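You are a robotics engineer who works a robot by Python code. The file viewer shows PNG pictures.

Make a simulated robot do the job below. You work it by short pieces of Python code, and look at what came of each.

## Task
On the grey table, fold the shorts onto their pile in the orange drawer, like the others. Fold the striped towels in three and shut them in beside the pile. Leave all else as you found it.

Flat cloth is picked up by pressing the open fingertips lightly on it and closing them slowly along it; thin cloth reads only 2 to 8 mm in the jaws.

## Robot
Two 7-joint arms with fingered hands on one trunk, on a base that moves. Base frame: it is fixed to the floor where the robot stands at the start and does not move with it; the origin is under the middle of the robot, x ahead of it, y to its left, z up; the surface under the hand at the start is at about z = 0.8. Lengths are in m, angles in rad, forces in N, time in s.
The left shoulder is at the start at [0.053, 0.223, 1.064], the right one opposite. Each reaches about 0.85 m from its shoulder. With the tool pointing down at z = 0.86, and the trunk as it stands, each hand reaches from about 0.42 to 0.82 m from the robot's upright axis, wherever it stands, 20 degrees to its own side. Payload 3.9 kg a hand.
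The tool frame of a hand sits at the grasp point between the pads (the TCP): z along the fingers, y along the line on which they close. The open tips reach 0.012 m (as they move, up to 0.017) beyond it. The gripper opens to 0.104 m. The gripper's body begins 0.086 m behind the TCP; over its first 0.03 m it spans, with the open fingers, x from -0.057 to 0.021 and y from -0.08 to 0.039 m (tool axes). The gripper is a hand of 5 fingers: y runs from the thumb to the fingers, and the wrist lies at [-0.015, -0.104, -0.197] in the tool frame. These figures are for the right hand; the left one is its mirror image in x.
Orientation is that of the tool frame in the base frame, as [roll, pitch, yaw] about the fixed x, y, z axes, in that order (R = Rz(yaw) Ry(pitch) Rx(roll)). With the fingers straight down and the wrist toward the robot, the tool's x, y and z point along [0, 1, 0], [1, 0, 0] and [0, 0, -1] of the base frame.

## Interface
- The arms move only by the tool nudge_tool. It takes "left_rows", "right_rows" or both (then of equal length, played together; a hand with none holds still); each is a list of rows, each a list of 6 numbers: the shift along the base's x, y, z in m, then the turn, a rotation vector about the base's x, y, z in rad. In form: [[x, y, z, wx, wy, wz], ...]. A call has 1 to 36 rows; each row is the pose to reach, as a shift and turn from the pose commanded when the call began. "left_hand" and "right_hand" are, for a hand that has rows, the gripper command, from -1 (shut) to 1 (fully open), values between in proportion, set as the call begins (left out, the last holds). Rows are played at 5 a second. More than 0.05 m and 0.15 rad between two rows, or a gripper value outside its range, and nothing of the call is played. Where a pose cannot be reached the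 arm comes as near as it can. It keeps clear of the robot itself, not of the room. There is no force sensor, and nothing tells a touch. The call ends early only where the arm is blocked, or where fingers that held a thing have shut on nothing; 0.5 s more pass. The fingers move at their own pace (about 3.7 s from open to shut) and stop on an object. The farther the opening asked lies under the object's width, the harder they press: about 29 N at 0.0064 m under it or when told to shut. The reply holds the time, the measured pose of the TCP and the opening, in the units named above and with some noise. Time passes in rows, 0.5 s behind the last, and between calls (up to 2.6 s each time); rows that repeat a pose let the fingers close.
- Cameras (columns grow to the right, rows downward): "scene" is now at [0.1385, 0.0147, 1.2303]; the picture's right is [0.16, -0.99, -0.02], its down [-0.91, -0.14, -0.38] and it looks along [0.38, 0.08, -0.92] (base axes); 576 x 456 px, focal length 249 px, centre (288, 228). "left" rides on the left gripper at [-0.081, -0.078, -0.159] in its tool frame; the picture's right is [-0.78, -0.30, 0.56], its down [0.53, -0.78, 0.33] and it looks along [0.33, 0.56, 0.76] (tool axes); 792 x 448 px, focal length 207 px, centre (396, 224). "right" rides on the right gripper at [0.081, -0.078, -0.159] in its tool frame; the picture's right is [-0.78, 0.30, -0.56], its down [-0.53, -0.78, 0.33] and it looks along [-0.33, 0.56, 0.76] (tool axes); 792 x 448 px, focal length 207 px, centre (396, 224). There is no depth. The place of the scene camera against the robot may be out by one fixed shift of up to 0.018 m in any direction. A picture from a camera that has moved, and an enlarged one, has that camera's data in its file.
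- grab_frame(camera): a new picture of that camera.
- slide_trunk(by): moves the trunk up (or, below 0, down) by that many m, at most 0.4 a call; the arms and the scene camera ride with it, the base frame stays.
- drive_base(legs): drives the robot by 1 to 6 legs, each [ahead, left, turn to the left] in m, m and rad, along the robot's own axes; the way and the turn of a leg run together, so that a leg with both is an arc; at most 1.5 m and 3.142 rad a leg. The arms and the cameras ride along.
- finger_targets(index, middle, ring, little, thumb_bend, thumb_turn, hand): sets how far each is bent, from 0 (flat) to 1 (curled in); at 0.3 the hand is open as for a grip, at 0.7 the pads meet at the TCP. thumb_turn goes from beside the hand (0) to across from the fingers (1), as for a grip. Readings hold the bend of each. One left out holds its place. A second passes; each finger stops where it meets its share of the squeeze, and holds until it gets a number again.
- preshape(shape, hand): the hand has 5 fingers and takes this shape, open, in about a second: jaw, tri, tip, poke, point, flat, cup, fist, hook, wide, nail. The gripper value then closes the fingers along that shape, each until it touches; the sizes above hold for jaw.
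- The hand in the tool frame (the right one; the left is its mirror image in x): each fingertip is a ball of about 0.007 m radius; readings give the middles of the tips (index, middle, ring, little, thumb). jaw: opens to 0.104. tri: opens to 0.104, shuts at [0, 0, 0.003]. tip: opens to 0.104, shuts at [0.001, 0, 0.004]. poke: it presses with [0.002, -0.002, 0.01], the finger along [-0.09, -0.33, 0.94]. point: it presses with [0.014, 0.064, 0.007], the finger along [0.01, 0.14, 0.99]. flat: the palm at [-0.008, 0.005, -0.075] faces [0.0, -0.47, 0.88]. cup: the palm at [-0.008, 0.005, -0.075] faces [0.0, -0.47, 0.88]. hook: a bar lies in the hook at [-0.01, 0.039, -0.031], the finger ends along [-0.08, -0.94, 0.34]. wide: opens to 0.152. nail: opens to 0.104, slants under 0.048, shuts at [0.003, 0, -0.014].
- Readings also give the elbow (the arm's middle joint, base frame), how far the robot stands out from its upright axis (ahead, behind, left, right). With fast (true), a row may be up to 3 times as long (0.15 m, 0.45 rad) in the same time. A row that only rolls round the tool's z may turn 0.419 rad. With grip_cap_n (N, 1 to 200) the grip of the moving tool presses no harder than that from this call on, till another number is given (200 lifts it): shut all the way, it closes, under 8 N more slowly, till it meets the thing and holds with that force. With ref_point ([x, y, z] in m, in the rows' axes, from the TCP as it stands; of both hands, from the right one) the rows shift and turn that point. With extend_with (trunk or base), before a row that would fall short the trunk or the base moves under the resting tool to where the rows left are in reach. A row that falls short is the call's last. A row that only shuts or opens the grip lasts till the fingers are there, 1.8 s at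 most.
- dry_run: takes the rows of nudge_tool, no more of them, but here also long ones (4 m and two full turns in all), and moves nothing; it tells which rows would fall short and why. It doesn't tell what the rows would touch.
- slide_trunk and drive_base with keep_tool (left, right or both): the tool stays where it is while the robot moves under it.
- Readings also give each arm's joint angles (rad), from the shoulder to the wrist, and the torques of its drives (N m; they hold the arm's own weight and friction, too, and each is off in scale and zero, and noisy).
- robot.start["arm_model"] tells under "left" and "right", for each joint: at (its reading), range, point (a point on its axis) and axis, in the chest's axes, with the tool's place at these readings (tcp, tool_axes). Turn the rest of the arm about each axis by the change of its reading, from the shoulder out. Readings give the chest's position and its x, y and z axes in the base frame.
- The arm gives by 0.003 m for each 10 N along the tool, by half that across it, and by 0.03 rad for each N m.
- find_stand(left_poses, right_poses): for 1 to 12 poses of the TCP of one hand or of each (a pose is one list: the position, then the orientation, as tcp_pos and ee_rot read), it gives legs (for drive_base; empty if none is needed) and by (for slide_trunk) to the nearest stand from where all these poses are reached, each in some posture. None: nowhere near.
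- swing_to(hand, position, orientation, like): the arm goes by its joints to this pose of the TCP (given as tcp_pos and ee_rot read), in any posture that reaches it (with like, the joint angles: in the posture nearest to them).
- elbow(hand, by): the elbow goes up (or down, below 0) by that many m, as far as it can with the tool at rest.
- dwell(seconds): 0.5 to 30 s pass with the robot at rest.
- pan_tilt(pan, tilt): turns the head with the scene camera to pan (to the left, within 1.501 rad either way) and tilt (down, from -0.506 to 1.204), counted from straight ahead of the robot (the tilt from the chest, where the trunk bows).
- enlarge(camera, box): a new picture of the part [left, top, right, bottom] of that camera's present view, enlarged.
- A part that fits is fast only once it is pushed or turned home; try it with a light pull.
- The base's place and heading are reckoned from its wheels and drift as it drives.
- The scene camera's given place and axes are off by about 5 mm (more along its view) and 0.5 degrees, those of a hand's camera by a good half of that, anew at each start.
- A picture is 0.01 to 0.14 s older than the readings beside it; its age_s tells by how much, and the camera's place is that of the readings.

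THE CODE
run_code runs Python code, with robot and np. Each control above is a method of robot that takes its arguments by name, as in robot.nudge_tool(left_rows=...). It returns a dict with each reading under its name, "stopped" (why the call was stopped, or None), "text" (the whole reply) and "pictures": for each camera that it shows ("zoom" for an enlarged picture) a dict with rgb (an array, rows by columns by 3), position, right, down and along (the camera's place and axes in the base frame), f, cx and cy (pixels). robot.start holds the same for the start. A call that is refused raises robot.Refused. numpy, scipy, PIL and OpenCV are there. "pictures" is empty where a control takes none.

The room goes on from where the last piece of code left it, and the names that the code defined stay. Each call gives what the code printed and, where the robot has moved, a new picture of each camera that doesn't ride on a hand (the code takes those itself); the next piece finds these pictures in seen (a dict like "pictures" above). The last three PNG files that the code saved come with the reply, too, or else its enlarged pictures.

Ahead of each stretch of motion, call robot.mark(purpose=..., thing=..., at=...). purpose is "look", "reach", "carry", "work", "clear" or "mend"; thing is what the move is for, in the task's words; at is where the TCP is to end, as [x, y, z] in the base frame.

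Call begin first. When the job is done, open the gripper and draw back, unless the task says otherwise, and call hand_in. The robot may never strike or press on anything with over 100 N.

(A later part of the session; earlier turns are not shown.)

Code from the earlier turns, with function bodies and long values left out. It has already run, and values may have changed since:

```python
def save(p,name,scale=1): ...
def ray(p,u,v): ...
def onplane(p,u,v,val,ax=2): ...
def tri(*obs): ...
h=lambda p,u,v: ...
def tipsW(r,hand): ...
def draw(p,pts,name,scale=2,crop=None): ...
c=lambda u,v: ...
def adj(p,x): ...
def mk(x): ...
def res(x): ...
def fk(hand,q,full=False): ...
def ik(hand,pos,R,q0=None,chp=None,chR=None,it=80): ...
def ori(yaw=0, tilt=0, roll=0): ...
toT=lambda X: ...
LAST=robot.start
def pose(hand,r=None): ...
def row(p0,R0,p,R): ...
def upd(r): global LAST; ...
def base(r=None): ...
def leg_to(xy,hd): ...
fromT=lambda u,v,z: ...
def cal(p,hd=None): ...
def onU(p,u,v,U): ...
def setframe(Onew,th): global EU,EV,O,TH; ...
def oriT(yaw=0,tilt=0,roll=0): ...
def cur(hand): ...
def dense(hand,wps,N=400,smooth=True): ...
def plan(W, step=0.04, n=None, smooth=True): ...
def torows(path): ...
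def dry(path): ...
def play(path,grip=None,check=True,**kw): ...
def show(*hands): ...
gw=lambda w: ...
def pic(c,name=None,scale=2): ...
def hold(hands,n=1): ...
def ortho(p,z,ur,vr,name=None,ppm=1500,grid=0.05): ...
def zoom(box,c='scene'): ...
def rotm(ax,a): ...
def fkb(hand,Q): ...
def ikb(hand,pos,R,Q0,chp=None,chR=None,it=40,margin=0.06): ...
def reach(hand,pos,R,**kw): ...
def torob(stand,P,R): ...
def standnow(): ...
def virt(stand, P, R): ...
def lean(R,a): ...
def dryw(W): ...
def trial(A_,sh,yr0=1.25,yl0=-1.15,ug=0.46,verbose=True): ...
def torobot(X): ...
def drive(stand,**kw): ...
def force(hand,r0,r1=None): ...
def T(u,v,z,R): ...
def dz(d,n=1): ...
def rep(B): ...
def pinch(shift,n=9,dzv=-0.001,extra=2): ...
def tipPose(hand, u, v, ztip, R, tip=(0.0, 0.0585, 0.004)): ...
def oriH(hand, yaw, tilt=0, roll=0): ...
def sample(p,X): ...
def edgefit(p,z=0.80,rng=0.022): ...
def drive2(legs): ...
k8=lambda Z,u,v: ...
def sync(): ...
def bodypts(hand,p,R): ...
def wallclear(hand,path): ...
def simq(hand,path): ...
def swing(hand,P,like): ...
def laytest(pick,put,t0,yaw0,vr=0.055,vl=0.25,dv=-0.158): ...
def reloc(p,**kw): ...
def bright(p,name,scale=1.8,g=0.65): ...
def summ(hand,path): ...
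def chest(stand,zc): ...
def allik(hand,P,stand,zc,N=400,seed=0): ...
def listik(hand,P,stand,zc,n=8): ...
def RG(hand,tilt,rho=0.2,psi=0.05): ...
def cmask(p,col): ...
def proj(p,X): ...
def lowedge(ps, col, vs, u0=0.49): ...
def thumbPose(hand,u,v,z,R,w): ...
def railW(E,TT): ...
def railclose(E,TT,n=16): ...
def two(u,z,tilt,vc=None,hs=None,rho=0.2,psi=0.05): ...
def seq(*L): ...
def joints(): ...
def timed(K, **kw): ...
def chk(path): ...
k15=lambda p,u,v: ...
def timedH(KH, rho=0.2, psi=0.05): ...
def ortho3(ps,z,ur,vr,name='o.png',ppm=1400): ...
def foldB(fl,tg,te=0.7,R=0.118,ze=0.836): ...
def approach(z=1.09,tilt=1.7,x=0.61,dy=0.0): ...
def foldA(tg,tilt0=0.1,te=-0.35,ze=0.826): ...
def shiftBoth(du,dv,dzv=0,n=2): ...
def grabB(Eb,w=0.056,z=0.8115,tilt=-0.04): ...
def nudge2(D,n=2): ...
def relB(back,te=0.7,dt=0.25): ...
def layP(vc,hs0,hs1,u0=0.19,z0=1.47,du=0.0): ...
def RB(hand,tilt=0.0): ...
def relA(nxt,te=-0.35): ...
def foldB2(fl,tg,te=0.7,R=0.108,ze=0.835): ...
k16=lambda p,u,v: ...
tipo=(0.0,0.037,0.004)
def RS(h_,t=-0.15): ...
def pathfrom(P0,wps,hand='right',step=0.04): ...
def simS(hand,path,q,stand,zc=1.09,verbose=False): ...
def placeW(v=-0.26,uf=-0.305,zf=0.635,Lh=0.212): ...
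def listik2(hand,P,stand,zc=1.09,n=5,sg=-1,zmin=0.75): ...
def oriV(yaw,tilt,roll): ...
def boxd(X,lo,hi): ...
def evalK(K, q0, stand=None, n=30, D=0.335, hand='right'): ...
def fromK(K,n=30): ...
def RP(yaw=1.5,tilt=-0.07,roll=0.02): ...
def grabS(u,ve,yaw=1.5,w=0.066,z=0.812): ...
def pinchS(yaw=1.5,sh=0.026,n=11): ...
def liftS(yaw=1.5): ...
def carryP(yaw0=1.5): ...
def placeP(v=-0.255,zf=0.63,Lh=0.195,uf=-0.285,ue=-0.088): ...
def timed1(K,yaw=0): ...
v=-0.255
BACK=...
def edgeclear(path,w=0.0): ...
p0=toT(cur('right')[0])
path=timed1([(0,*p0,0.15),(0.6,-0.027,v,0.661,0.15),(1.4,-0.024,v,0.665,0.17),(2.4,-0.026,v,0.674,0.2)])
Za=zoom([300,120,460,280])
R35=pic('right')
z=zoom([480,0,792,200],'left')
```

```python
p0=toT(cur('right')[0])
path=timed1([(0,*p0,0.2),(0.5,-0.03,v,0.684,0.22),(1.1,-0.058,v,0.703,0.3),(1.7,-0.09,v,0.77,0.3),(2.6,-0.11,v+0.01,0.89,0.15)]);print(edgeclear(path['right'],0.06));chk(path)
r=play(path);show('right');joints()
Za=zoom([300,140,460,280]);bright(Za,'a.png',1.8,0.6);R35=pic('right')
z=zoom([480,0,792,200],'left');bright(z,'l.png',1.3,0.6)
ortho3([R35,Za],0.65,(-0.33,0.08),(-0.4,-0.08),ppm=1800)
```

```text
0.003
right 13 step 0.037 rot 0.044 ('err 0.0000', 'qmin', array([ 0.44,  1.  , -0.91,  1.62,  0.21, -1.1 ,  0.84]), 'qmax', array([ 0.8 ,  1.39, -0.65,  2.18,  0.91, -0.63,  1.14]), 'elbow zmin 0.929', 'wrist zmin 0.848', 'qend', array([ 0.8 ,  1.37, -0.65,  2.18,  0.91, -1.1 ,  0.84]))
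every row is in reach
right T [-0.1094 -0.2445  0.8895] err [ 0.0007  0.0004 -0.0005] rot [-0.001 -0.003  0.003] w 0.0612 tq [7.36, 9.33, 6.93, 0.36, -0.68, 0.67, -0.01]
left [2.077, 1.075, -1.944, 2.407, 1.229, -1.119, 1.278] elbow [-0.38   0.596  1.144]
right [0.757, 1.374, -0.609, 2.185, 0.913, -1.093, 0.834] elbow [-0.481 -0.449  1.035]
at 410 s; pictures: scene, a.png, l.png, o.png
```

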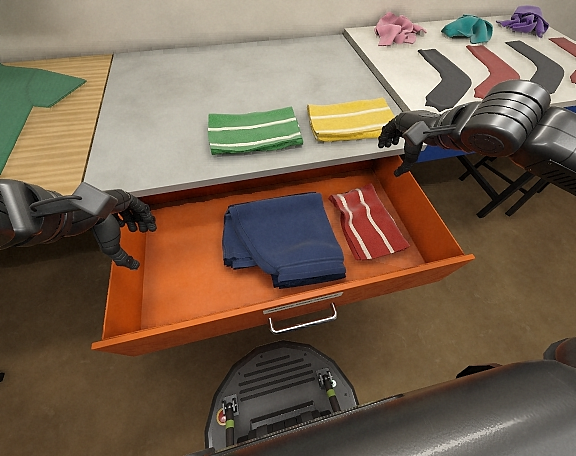

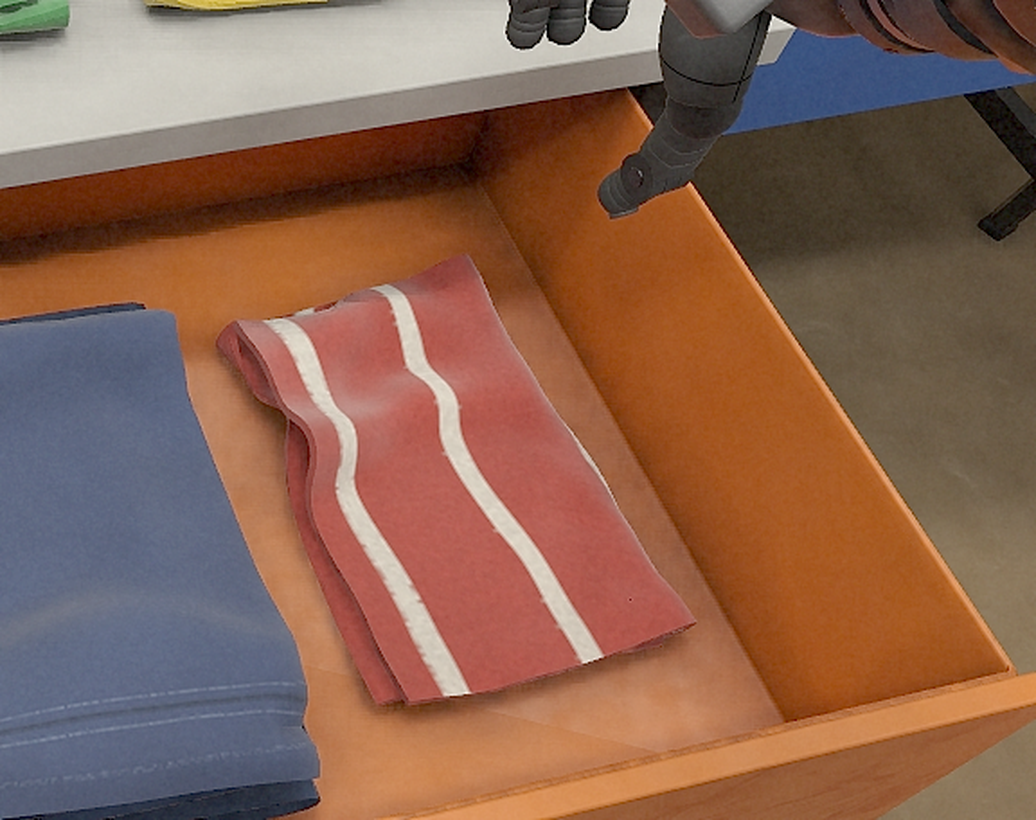

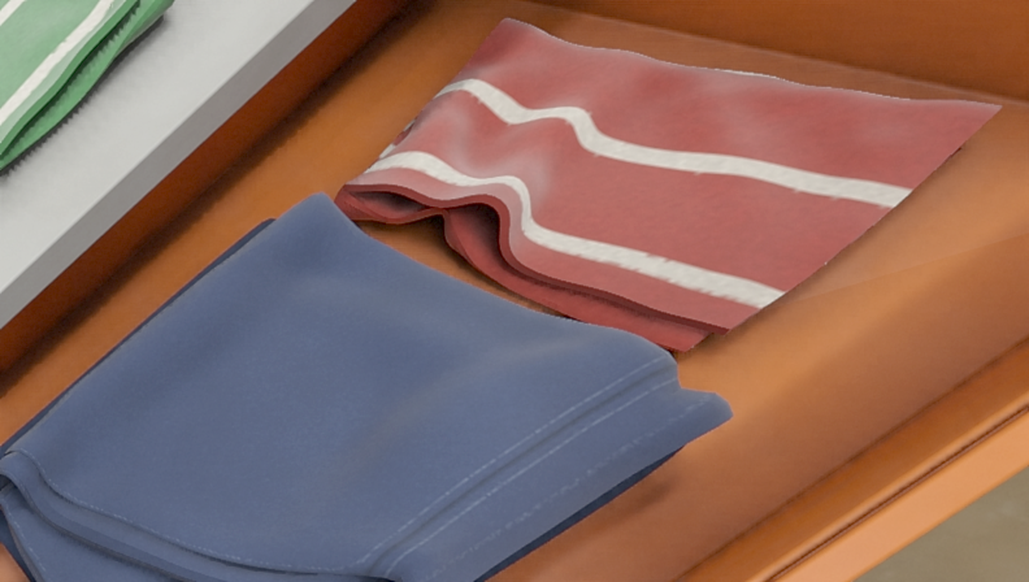

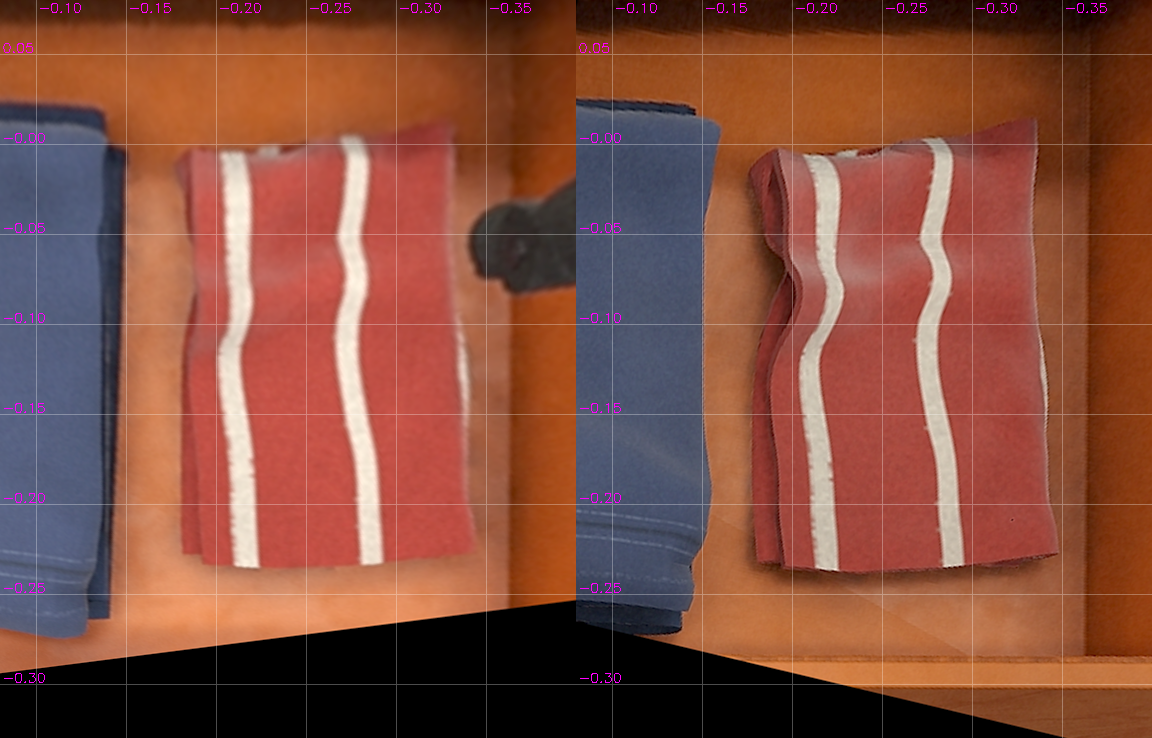

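```python
Rs=RP(0.0,-0.15,0.08);vs=-0.222
W=[tipPose('right',-0.14,vs,0.76,RP(0,-0.05,0.06),tipo),tipPose('right',-0.15,vs,0.66,Rs,tipo)]
p1=plan({'right':W})['right']+[tipPose('right',-0.15,vs,z_,Rs,tipo) for z_ in (0.648,0.6405,0.6405)]
robot.mark(purpose='work',thing='striped towel (red), smooth the hump',at=list(map(float,p1[-1][0])))
r=play({'right':p1[:-3]});B0=LAST;r=play({'right':p1[-3:]});print(force('right',B0),(tipsW(LAST,'right')[:,2]-0.007).round(4),(pose('right')[0]-cur('right')[0]).round(4))
p2=[tipPose('right',u,vs,z_,Rs,tipo) for u,z_ in [(-0.156,0.6405),(-0.163,0.6405),(-0.17,0.6405),(-0.175,0.6405),(-0.175,0.65),(-0.174,0.675),(-0.17,0.71)]]
r=play({'right':p2})
z=zoom([480,0,792,200],'left');bright(z,'l.png',1.3,0.6);R35=pic('right');bright(R35,'r.png',1.4,0.6)
```

```text
[ 0.  -0.8  2.5] [0.6425 0.6408 0.6437 0.6545 0.6531] [0.0007 0.0003 0.0011]
at 414 s; pictures: scene, l.png, r.png
```

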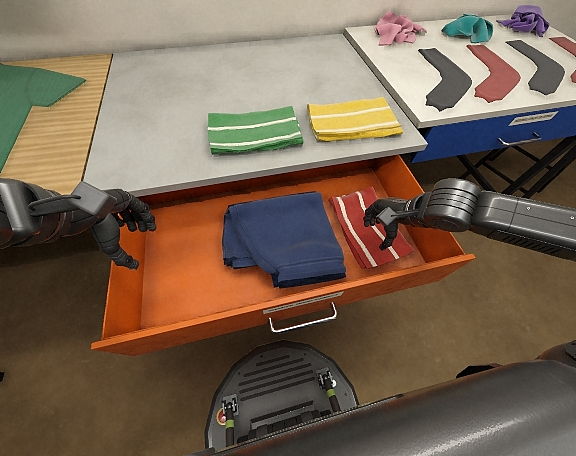

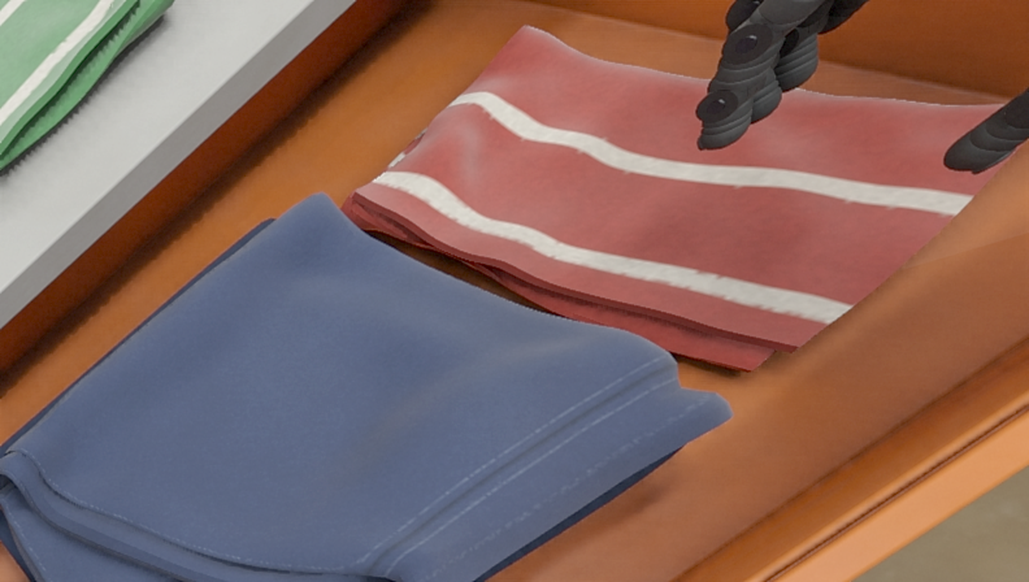

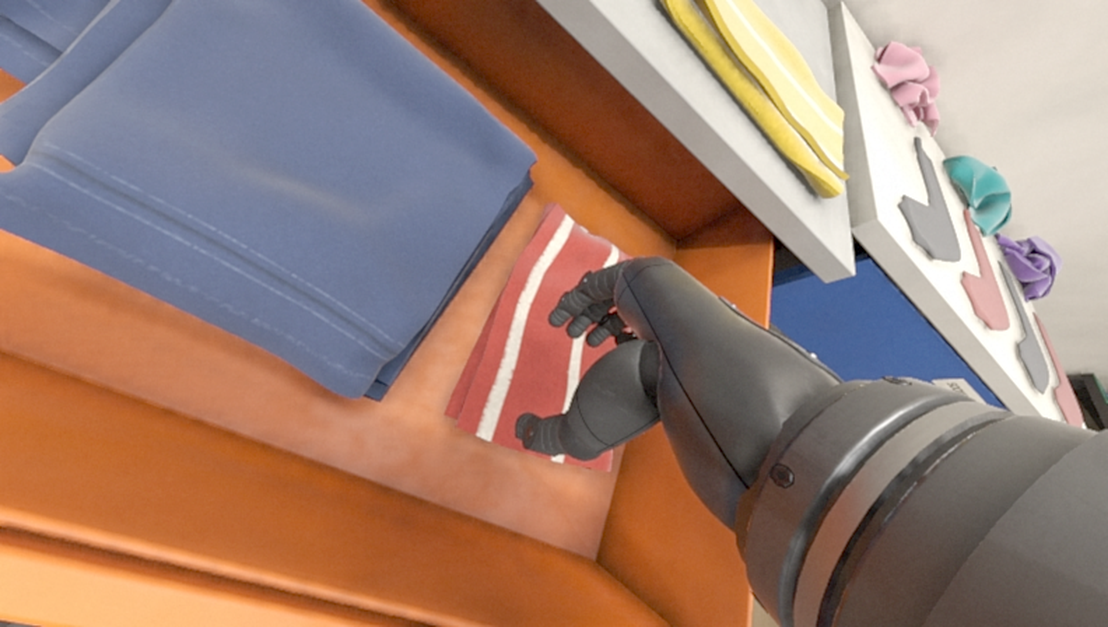

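```python
st=standnow();PG=(-0.463,0.14)
hv=(0.147-PG[0]+st[0]-0.005,0.11-PG[1]+st[1])
W=[T(-0.17,-0.2,0.84,RP(0.1,-0.1,0.04)),T(-0.08,-0.08,0.90,RP(0.7)),T(*hv,0.885,RP(1.5))]
path=plan({'right':W});chk(path)
robot.mark(purpose='reach',thing='striped towel (green)',at=list(map(float,fromT(0.147,0.11,0.812))))
r=play(path,{'right':gw(0.06)});joints()
Sx=pic('scene');ortho(Sx,0.648,(-0.33,0.08),(-0.4,-0.08),'o0.png',ppm=1500)
r=drive((*PG,0));S36=pic('scene');reloc(S36);show('right')
R36=pic('right');L36=pic('left');bright(R36,'r.png',1.4,0.7);ortho3([R36,L36,S36],0.806,(0.02,0.27),(-0.14,0.2),ppm=1600)
```

```text
right 14 step 0.047 rot 0.128 ('err 0.0000', 'qmin', array([ 0.58,  0.19, -0.93,  0.93,  0.89, -1.51, -0.86]), 'qmax', array([ 1.43,  1.39, -0.68,  2.26,  1.45, -1.05,  0.91]), 'elbow zmin 0.973', 'wrist zmin 0.980', 'qend', array([ 1.43,  0.19, -0.93,  0.93,  1.45, -1.51, -0.86]))
every row is in reach
left [2.08, 1.077, -1.943, 2.412, 1.23, -1.121, 1.279] elbow [-0.381  0.597  1.144]
right [1.426, 0.19, -0.913, 0.946, 1.442, -1.517, -0.857] elbow [-0.223 -0.175  1.012]
leg [0.123 0.048 0.   ] stand [-0.4604  0.1388  0.0029]
front n 28 du -0.0017 slope 0.0014 left 13 0.0017 right 7 -0.0056
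stand [-0.4589  0.1371  0.0042]
right T [0.1443 0.1098 0.8857] err [0. 0. 0.] rot [0. 0. 0.] w 0.0597 tq [18.42, 1.02, 5.39, 2.98, 0.47, 0.48, -0.03]
at 420 s; pictures: scene, o0.png, r.png, o.png
```

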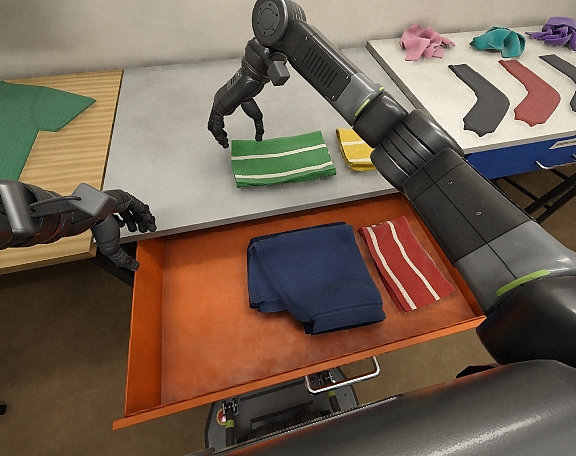

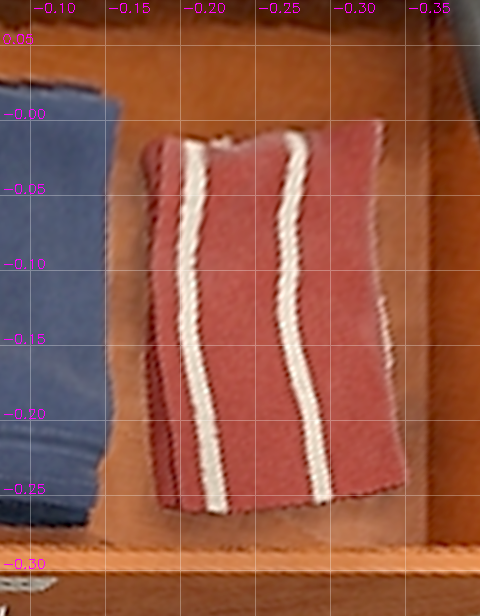

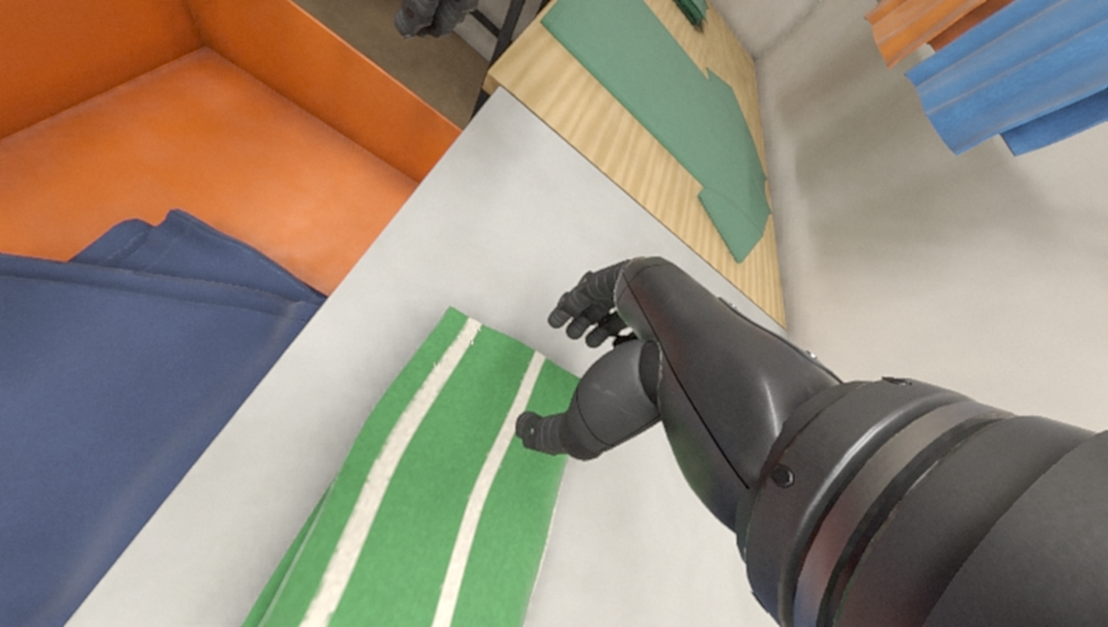

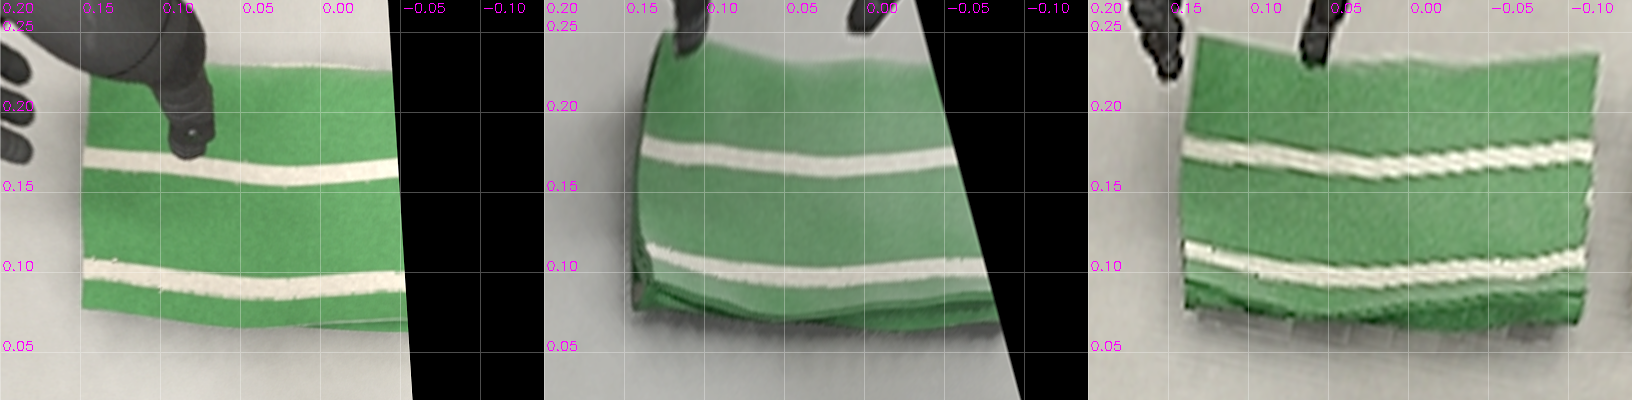

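```python
show();print(standnow(),LAST['right_bend'])
ps=pic('scene','s.png');pr=pic('right','r.png',1.5)
ortho(ps,0.812,(-0.05,0.32),(-0.45,0.25),'o.png',ppm=1500)
```

```text
left T [-0.0859  0.3093  0.8919] err [0. 0. 0.] rot [0. 0. 0.] w 0.0601 tq [9.91, -1.98, 5.93, -0.36, -0.73, 0.3, 0.04]
right T [0.1443 0.1098 0.8857] err [0. 0. 0.] rot [0. 0. 0.] w 0.0597 tq [18.42, 1.02, 5.39, 2.98, 0.47, 0.48, -0.03]
[-0.4589  0.1371  0.0042] [0.47, 0.47, 0.47, 0.47, 0.48, 1.0]
at 420 s; pictures: s.png, r.png, o.png
```

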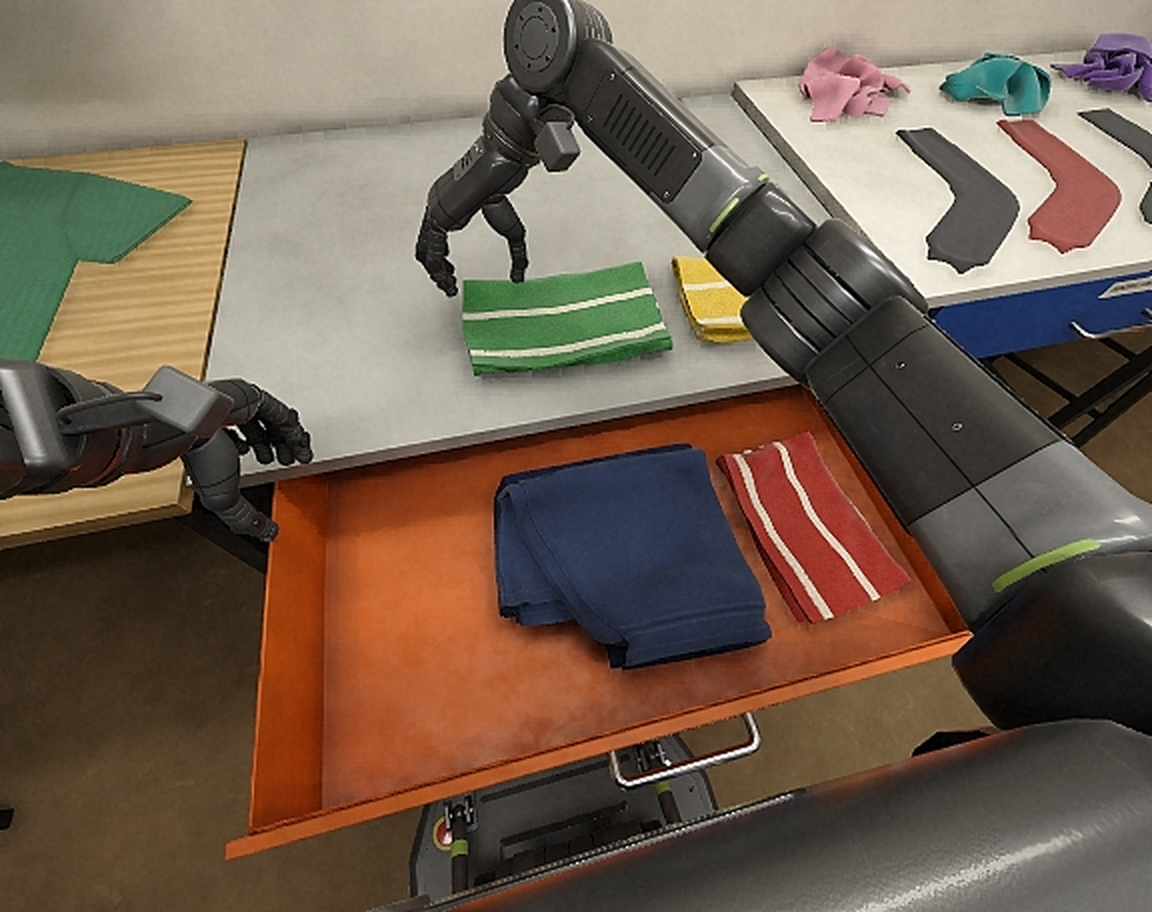

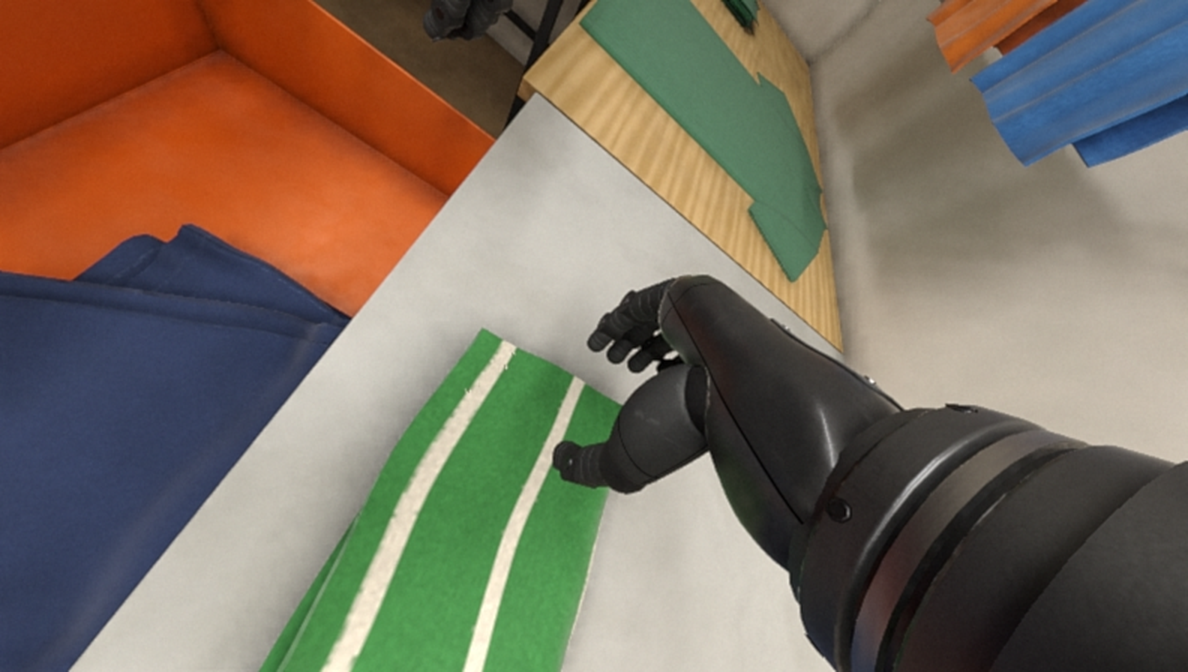

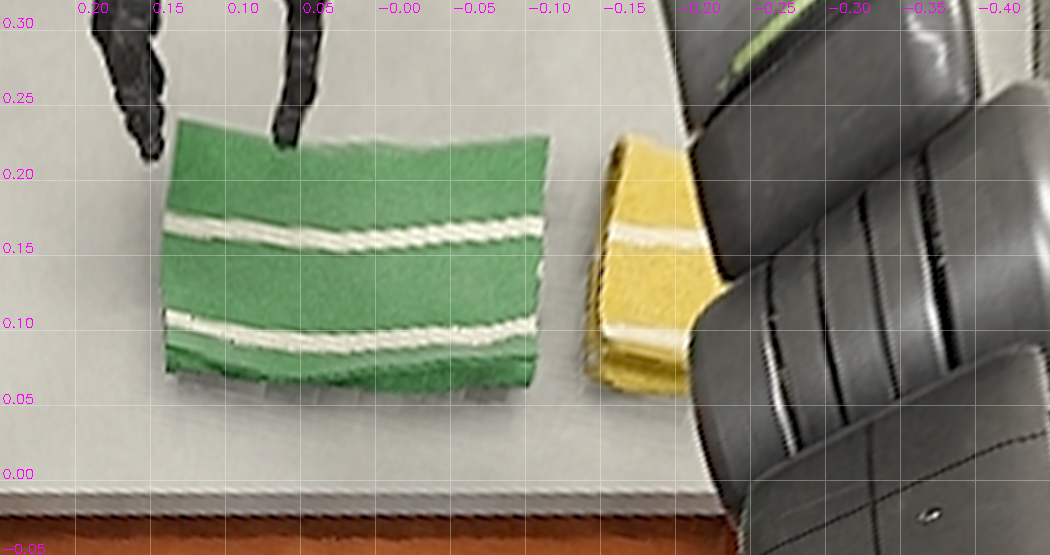

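```python
zs=zoom([200,110,350,210])
pl=pic('left')
ortho3([zs,pr,pl],0.810,(0.03,0.27),(0.02,0.22),'o.png',ppm=2000)
save(pl,'l.png',1.5)
```

```text
at 420 s; pictures: o.png, l.png
```

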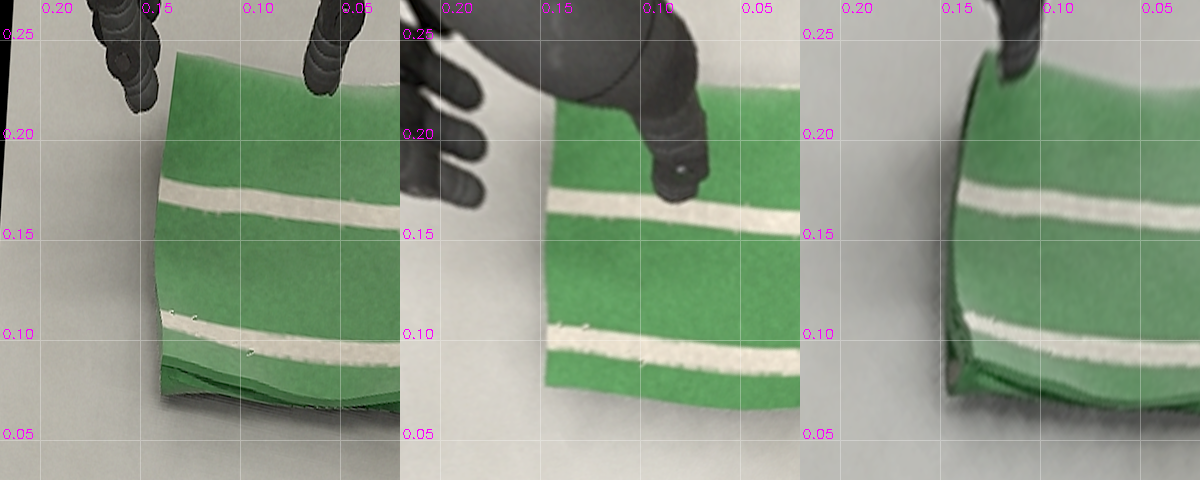

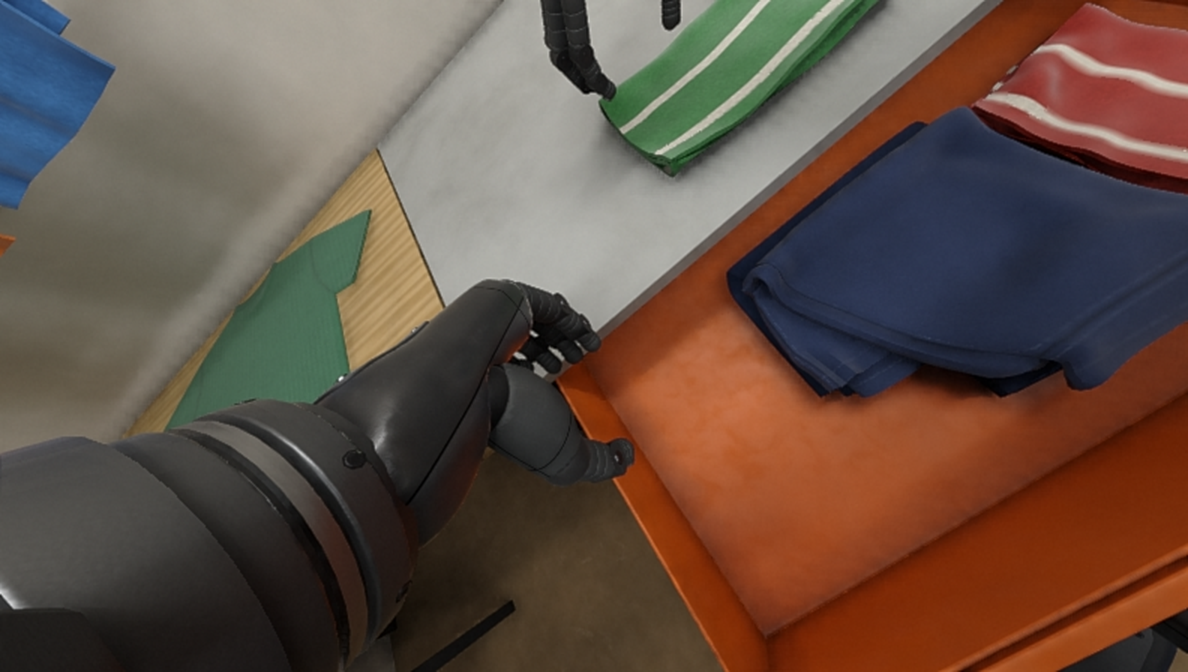

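```python
robot.mark(purpose='reach',thing='green striped towel',at=list(map(float,fromT(0.144,0.118,0.812))))
B0=grabS(0.144,0.146,yaw=1.5,w=0.063)
zs=zoom([200,110,350,210]);save(zs,'z.png');pr=pic('right','r.png',1.5)
```

```text
err [0.0002 0.0008 0.0026] F [ 0.7 -0.4  5.9] tips [0.8006 0.8008 0.8048 0.8154 0.8079]
at 422 s; pictures: scene, z.png, r.png
```

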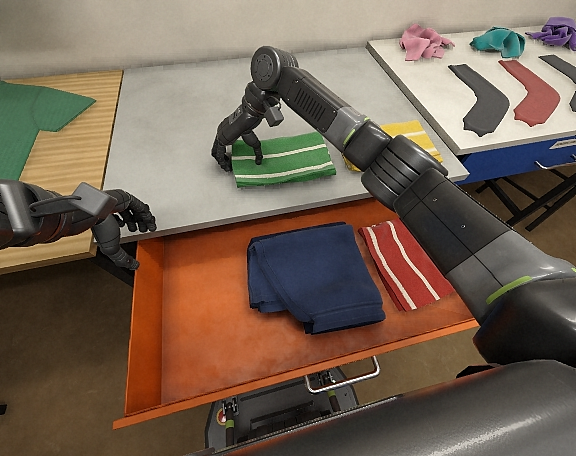

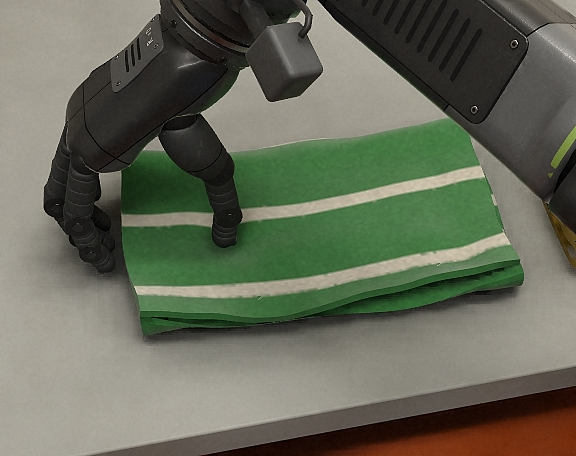

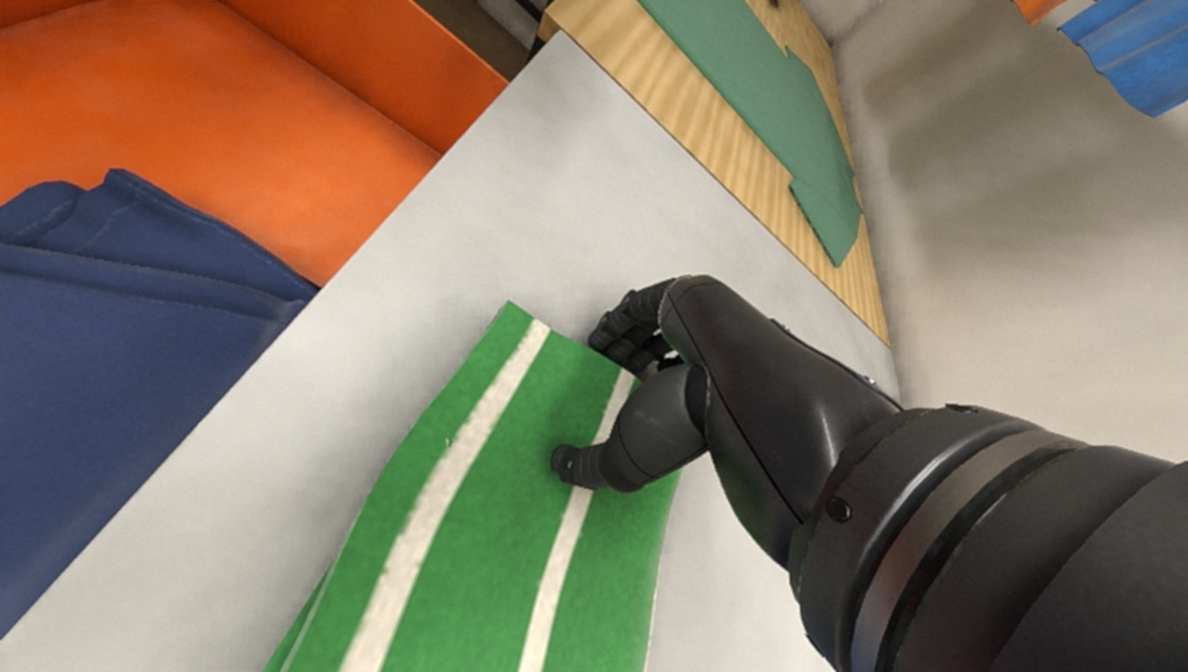

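```python
pinchS(sh=0.025)
zs=zoom([200,110,350,210]);save(zs,'z.png');pr=pic('right','r.png',1.5);save(zoom([330,0,600,160],'left'),'l.png')
```

```text
err [ 0.0009 -0.0004  0.0056] F [ 1.7 -1.9 10.3] tips [0.8033 0.8042 0.8084 0.8201 0.8068] w 0.0008 [0.69, 0.71, 0.71, 0.72, 0.62, 1.0] [[0.0062, 0.0042, 0.0051], [-0.0081, 0.0024, 0.0041], [-0.0275, 0.001, -0.0003], [-0.0425, 0.0023, -0.0124], [0.0011, -0.0169, 0.0031]]
at 425 s; pictures: scene, z.png, r.png, l.png
```

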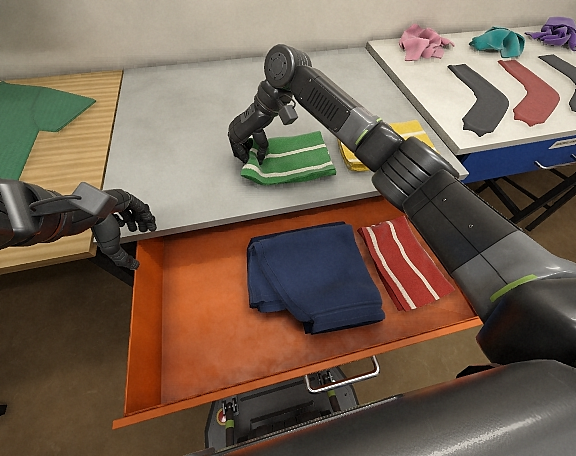

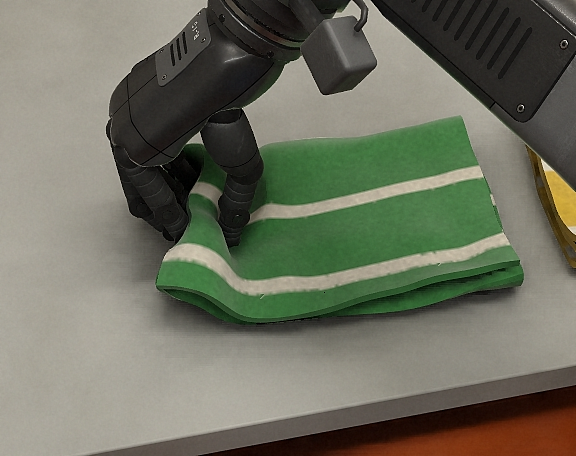

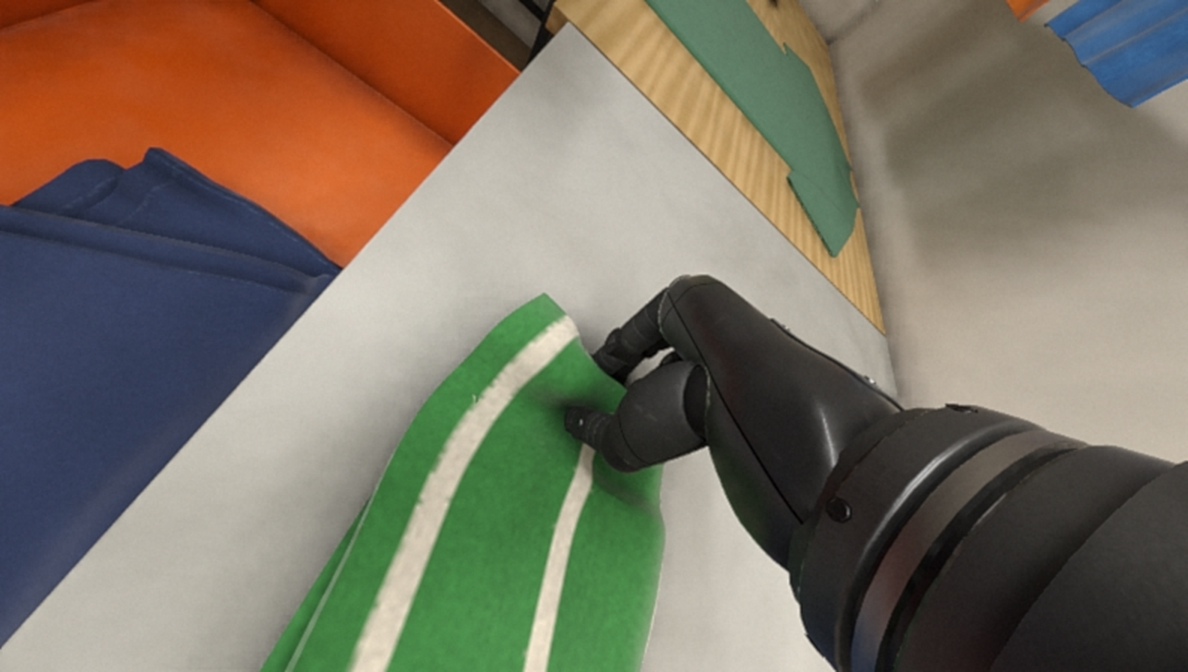

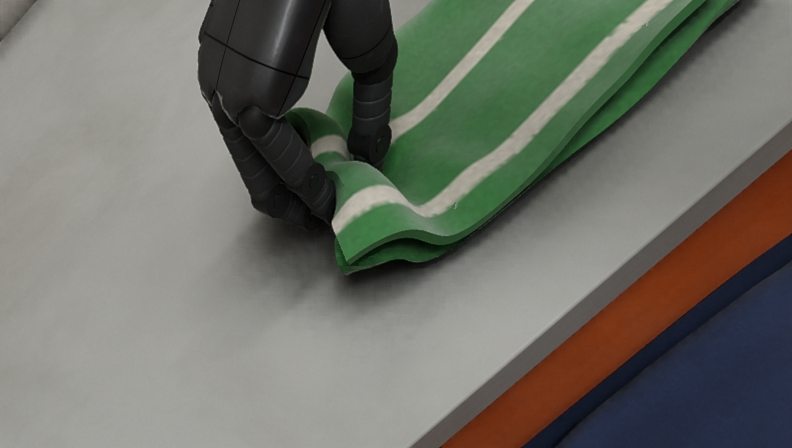

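```python
robot.mark(purpose='carry',thing='green striped towel',at=list(map(float,fromT(-0.06,-0.255,0.68))))
r=play(liftS());print(r.get('stopped'),LAST['right_grip_width'],LAST['right_bend'],LAST['right_fingertips'])
zs=zoom([200,90,350,210]);save(zs,'z.png');pr=pic('right','r.png',1.5);save(zoom([330,0,600,160],'left'),'l.png')
```

```text
None 0.0 [0.69, 0.71, 0.72, 0.72, 0.63, 1.0] [[0.0062, 0.0031, 0.0041], [-0.0123, 0.0024, 0.0052], [-0.0269, -0.0011, 0.0004], [-0.0425, 0.0023, -0.0124], [0.0011, -0.0169, 0.0031]]
at 427 s; pictures: scene, z.png, r.png, l.png
```

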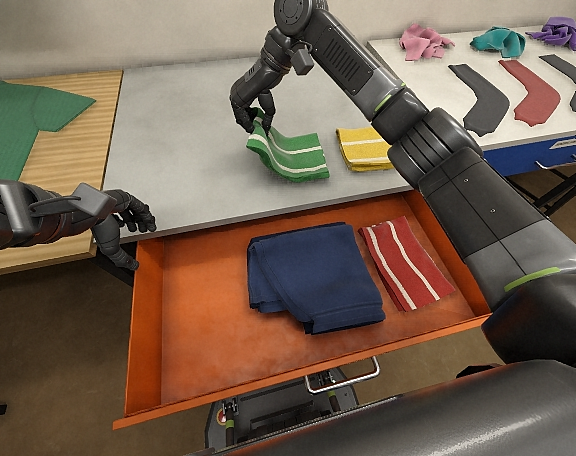

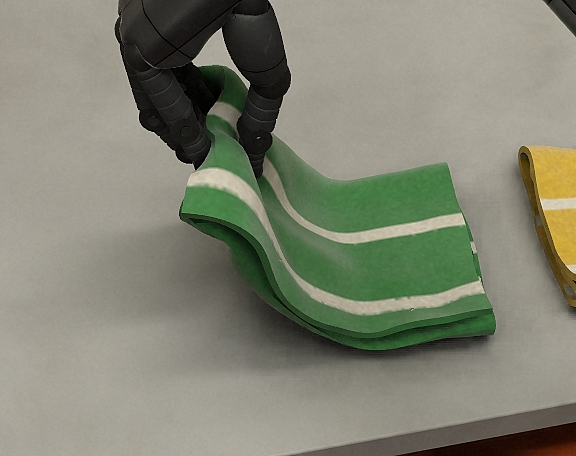

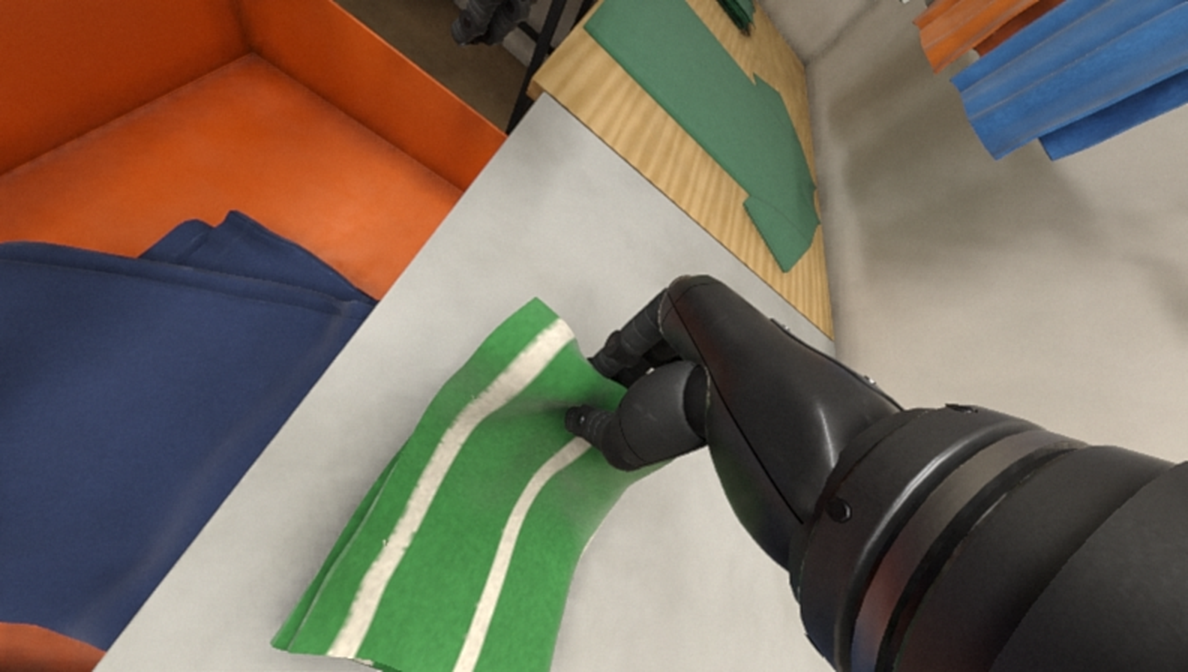

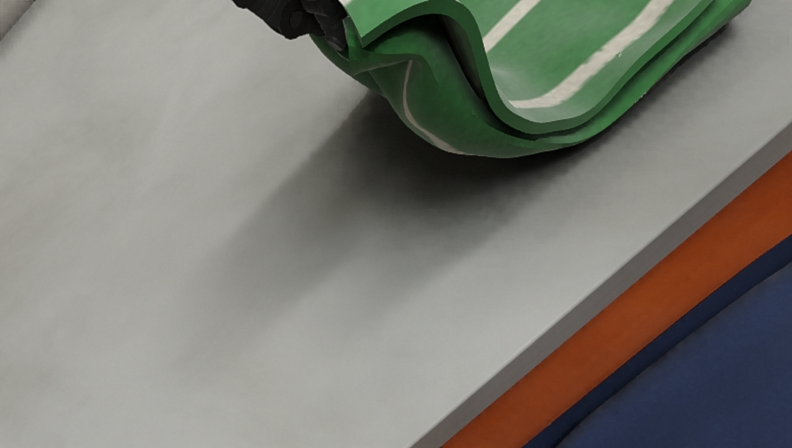

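```python
path=carryP();chk(path)
r=play(path);print(r.get('stopped'),LAST['right_grip_width'],LAST['right_bend']);show('right')
pic('scene','s.png');pl=pic('left','l.png',1.5)
```

```text
right 18 step 0.038 rot 0.107 ('err 0.0000', 'qmin', array([ 1.39,  0.28, -0.87,  0.97,  1.37, -1.8 , -0.86]), 'qmax', array([ 1.61,  1.21, -0.63,  1.93,  1.57, -1.62,  0.59]), 'elbow zmin 1.031', 'wrist zmin 1.136', 'qend', array([ 1.39,  1.21, -0.64,  1.93,  1.37, -1.76,  0.59]))
every row is in reach
None 0.0 [0.7, 0.7, 0.71, 0.72, 0.63, 1.0]
right T [-0.0092 -0.2238  1.0395] err [-0.0003 -0.0009 -0.0005] rot [ 0.001 -0.001  0.   ] w 0.0 tq [10.7, 4.18, 5.82, -0.64, -0.42, 0.52, 0.04]
at 432 s; pictures: scene, s.png, l.png
```

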